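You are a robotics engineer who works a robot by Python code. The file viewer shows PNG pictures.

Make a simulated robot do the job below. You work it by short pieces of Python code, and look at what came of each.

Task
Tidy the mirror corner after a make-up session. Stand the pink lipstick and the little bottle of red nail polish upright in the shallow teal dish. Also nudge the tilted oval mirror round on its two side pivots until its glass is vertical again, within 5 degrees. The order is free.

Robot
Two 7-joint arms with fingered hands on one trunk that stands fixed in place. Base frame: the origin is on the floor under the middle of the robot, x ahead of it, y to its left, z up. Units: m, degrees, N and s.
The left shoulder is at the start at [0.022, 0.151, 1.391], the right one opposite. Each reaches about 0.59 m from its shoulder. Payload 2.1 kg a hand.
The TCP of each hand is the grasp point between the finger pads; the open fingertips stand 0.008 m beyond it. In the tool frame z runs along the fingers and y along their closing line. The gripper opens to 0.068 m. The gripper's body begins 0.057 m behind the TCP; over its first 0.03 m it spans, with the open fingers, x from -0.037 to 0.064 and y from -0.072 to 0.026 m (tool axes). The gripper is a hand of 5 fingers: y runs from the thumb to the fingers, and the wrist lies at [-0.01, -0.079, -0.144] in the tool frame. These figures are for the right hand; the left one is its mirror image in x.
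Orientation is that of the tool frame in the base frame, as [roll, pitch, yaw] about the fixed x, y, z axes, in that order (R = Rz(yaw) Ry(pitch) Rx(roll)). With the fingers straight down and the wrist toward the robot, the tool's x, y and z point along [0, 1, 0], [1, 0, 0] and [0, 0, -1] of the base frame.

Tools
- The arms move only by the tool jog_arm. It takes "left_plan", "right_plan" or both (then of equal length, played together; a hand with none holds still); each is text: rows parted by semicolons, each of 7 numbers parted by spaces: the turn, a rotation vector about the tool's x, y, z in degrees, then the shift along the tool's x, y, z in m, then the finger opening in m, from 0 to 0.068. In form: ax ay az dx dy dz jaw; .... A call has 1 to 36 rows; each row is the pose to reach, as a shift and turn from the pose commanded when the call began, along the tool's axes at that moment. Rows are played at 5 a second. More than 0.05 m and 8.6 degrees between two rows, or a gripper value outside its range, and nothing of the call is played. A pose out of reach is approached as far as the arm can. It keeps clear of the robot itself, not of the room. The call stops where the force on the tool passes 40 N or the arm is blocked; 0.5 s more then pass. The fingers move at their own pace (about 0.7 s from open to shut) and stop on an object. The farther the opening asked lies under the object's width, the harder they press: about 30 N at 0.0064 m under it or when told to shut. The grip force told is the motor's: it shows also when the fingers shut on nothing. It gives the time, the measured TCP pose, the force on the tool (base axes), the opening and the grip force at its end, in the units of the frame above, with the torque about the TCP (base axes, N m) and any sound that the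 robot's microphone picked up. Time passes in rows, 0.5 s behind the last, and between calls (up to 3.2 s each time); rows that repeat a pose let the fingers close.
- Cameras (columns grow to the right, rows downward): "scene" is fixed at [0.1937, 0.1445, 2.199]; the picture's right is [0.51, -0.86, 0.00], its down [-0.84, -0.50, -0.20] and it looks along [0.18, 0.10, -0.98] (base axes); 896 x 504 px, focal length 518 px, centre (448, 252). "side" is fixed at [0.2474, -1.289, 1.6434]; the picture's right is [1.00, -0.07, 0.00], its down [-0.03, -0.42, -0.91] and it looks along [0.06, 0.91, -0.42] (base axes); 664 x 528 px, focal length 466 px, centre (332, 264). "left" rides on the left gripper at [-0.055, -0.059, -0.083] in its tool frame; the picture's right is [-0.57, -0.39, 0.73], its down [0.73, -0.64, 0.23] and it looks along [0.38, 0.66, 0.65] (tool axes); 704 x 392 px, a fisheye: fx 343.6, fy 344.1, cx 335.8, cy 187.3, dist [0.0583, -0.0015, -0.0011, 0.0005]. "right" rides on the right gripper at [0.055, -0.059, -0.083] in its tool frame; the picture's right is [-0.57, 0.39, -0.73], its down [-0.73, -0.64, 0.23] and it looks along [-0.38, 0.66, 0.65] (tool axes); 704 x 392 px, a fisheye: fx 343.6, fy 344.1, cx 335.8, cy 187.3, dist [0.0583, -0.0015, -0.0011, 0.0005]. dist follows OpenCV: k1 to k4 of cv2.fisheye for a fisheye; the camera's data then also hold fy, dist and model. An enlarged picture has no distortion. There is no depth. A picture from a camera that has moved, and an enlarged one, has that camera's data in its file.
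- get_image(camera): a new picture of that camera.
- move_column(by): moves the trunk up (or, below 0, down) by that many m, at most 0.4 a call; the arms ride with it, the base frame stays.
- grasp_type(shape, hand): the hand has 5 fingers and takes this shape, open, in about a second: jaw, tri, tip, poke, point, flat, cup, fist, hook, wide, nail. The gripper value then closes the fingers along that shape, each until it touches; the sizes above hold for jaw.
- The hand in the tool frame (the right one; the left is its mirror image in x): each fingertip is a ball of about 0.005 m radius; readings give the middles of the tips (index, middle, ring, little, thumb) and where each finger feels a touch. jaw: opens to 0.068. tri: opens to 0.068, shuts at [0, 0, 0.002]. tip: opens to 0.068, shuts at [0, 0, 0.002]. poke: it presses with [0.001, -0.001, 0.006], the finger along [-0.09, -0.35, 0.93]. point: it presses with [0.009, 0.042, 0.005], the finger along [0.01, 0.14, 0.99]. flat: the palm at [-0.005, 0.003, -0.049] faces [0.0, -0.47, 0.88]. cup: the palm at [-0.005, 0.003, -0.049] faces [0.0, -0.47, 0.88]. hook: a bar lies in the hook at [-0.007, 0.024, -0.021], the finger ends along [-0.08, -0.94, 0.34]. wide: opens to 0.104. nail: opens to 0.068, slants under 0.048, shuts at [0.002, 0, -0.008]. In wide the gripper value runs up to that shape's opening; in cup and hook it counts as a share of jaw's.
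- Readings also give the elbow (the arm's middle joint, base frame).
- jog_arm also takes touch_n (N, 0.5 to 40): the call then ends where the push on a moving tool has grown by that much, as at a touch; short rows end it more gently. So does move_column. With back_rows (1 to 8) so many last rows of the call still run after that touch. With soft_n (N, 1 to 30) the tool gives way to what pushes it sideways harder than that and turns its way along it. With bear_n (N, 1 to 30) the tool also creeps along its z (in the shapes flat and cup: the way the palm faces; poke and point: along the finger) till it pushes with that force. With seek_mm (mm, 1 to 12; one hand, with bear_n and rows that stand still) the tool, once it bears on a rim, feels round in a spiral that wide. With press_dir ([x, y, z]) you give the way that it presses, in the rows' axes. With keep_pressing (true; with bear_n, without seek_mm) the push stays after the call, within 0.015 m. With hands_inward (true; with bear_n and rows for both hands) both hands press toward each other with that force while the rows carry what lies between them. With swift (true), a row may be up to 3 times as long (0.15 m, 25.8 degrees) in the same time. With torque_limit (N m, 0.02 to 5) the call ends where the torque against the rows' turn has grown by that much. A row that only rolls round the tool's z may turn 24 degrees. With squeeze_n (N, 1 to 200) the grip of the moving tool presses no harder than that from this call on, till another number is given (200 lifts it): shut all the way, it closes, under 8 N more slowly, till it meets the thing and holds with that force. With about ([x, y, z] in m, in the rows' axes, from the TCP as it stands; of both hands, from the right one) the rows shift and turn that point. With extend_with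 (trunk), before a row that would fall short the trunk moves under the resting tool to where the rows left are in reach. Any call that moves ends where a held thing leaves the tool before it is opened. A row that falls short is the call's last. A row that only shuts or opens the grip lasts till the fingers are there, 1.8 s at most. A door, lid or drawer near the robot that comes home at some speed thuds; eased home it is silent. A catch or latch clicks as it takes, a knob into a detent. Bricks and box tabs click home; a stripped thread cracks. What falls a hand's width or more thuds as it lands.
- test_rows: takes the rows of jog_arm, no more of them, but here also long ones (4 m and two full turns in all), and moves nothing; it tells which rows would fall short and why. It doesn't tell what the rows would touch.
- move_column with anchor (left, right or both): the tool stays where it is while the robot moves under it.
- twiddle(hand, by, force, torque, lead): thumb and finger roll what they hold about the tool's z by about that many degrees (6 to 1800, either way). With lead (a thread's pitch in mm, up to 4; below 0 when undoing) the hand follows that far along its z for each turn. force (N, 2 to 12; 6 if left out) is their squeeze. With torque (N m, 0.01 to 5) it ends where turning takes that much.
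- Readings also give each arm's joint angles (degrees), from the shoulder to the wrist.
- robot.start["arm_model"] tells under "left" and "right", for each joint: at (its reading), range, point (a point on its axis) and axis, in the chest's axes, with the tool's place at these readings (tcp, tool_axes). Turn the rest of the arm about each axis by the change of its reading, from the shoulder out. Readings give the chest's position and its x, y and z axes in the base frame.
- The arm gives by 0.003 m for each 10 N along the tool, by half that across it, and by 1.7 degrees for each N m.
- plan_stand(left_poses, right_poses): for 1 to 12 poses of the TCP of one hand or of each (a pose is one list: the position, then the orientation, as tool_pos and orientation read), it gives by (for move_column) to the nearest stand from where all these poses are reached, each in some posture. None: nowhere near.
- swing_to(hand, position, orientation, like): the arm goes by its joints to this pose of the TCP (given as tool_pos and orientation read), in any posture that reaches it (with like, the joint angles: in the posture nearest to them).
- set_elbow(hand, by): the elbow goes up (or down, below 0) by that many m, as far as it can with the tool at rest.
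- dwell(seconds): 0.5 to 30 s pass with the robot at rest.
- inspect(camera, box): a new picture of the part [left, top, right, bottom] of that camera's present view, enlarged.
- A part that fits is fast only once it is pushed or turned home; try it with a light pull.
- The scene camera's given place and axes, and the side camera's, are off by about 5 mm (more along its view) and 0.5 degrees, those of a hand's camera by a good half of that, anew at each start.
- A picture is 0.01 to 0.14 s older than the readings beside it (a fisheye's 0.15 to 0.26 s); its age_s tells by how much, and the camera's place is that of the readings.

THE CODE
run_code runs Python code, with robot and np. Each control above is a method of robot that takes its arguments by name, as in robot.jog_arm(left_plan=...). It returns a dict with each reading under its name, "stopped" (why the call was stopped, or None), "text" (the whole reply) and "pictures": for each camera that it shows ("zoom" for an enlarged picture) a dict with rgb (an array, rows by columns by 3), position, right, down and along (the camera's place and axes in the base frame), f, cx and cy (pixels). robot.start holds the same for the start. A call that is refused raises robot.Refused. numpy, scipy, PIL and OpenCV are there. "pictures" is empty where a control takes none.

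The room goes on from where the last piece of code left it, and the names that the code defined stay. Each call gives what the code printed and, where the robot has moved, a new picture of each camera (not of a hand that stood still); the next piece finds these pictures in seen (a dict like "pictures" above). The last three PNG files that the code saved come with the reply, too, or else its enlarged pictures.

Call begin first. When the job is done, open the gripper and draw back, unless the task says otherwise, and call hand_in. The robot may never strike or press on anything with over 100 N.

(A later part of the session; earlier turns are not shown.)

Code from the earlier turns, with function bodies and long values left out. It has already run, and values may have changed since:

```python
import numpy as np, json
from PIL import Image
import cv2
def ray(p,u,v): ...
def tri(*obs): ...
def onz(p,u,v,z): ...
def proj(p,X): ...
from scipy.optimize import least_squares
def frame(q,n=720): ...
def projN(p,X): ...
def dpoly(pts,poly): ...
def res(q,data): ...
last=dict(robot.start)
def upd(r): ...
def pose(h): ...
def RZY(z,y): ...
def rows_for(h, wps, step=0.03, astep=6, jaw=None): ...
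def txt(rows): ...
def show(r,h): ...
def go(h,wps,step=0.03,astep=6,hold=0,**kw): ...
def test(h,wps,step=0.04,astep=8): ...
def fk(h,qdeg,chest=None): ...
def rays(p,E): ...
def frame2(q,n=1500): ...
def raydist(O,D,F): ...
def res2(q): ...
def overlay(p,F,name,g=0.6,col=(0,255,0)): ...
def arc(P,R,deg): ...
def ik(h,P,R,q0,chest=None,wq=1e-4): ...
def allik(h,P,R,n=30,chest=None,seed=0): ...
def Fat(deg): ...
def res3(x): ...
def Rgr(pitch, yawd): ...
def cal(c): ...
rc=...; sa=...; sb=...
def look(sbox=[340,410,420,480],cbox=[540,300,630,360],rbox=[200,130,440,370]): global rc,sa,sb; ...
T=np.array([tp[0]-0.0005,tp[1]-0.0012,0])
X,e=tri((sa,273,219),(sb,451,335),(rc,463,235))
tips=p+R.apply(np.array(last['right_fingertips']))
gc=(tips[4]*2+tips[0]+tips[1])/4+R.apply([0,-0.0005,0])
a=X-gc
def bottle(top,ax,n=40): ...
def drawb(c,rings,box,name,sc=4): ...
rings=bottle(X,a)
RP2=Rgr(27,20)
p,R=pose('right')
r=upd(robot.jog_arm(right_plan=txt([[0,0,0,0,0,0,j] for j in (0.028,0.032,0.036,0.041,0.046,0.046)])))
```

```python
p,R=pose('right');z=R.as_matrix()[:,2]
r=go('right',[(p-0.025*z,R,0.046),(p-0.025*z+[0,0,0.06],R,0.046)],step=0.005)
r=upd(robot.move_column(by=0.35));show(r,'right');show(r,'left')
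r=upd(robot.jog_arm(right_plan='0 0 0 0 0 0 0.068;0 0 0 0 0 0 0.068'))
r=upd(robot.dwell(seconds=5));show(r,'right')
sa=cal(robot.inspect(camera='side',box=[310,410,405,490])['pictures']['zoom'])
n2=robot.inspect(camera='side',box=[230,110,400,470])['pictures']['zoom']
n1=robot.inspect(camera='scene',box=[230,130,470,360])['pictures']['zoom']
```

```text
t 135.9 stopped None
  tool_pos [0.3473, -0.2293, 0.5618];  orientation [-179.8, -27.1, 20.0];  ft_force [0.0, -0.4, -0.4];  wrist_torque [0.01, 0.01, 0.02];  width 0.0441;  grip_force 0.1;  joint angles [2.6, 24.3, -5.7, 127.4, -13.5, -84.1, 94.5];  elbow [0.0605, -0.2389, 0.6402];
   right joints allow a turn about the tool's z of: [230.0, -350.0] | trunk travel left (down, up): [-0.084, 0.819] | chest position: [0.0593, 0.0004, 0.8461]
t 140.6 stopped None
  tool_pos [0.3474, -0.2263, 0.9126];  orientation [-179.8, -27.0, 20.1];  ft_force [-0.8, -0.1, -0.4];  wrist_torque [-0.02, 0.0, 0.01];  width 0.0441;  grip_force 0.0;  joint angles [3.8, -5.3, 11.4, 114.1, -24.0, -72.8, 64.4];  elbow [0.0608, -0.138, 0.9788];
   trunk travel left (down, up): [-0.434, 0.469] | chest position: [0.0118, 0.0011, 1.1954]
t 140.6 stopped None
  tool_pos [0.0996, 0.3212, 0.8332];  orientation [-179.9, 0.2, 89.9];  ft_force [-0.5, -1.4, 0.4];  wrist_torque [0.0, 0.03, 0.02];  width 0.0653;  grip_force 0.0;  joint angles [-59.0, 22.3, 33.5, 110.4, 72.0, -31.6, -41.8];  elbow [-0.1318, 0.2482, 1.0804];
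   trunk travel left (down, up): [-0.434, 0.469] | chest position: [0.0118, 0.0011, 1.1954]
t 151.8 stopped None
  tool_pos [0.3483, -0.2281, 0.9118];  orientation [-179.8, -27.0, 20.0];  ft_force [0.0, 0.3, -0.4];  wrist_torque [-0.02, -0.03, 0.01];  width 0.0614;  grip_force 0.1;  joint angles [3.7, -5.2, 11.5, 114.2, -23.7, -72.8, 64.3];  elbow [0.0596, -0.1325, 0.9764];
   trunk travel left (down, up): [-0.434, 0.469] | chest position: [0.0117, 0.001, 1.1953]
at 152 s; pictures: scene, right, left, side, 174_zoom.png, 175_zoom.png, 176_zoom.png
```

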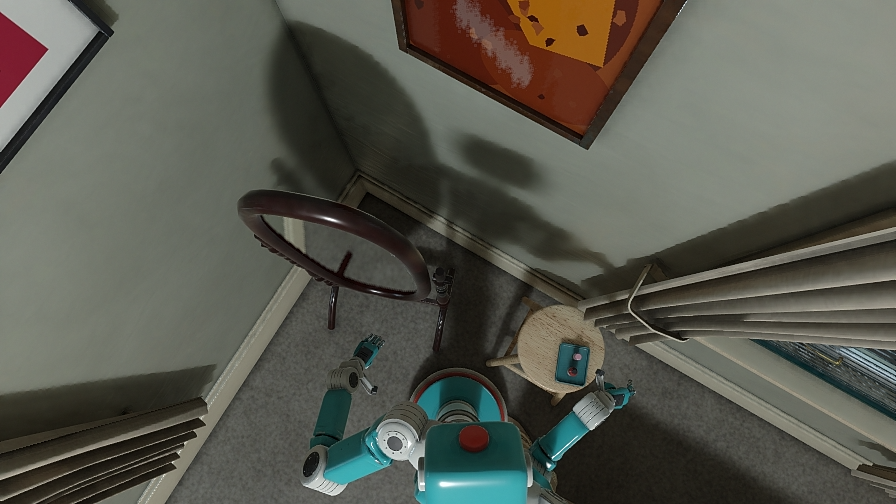

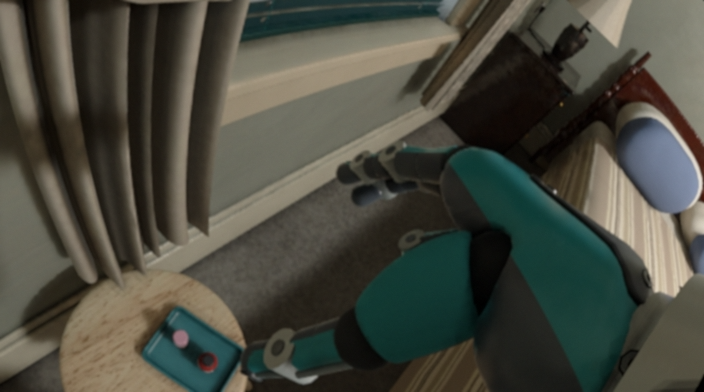

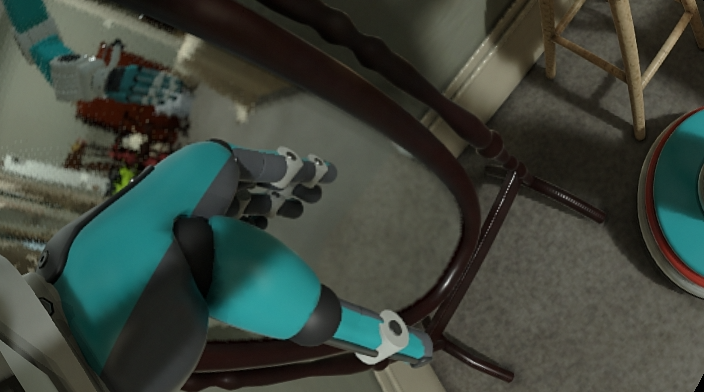

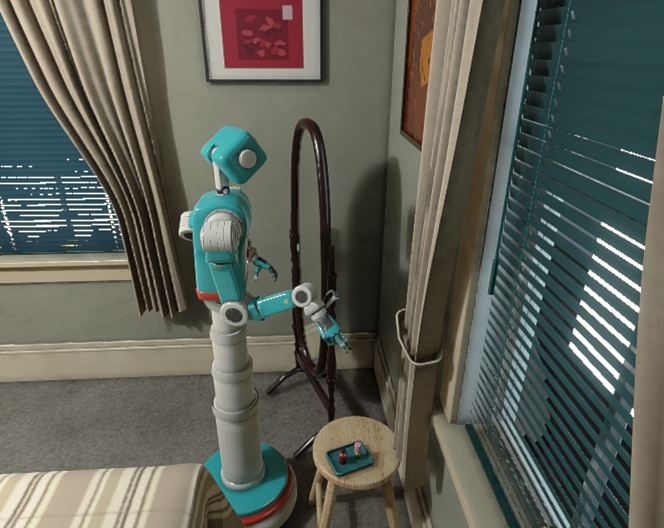

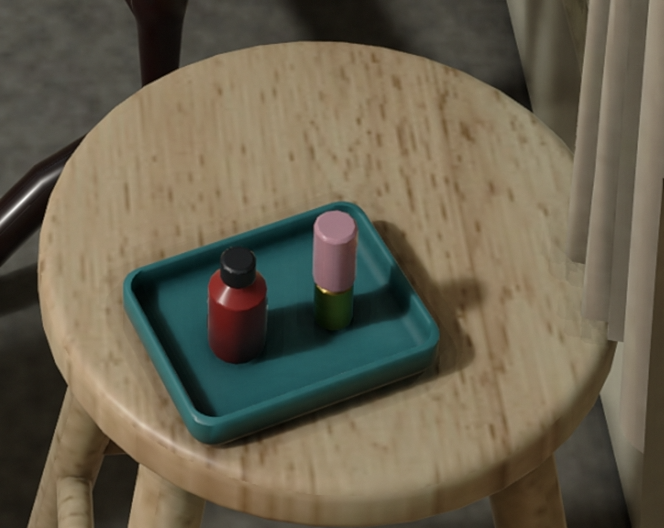

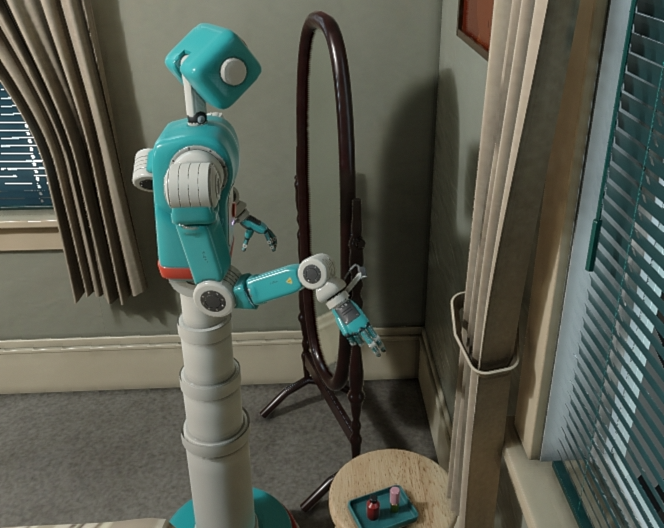

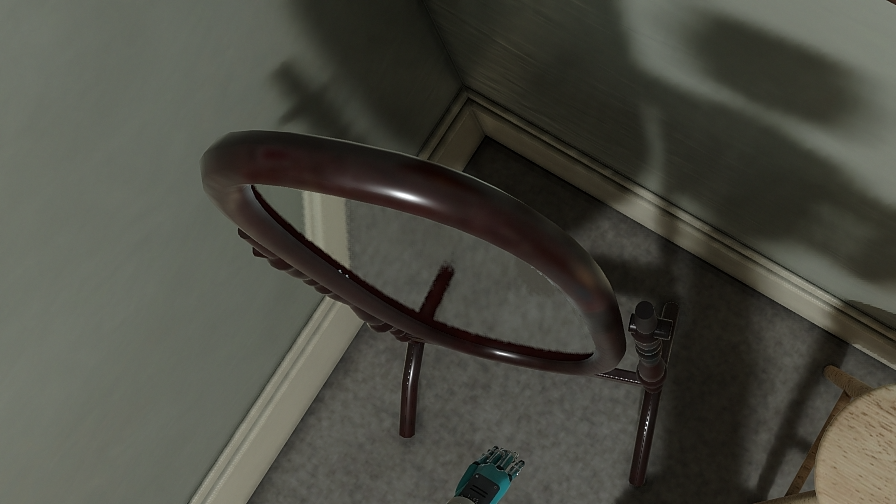

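```python
En1=[(201,165),(212,145),(235,131),(280,132),(350,143),(420,159),(480,181),(540,214),(590,255),(618,300),(626,345),(612,369),(580,376),(520,368),(460,353),(206,195),(235,225)]
En2=[(317,11),(303,22),(298,60),(296,120),(333,22),(345,55),(352,110),(355,170),(302,330),(312,368),(335,392)]
d2=[rays(n1,En1),rays(n2,En2)]
s=least_squares(res3,[0.284,0.475,0.855,0.34,0.01]);print(s.x,'yaw, tilt',np.degrees(s.x[3:]),np.round(s.fun*1000,1))
```

```text
[0.2798 0.4725 0.8518 0.3459 0.005 ] yaw, tilt [19.8173  0.2864] [ 2.9  3.1  3.2 -1.4 -2.7 -2.  -1.5 -0.9  1.6  4.4  4.1 -0.3 -3.6 -5.1
 -6.4  1.9 -1.8  3.5  2.4 -4.8 -4.6 -1.7 -1.1 -1.  -0.2 11.1  7.7  4.1]
at 152 s; pictures: none, as the robot has not moved
```

Request:
hand_in()

```text
Handed in.
```

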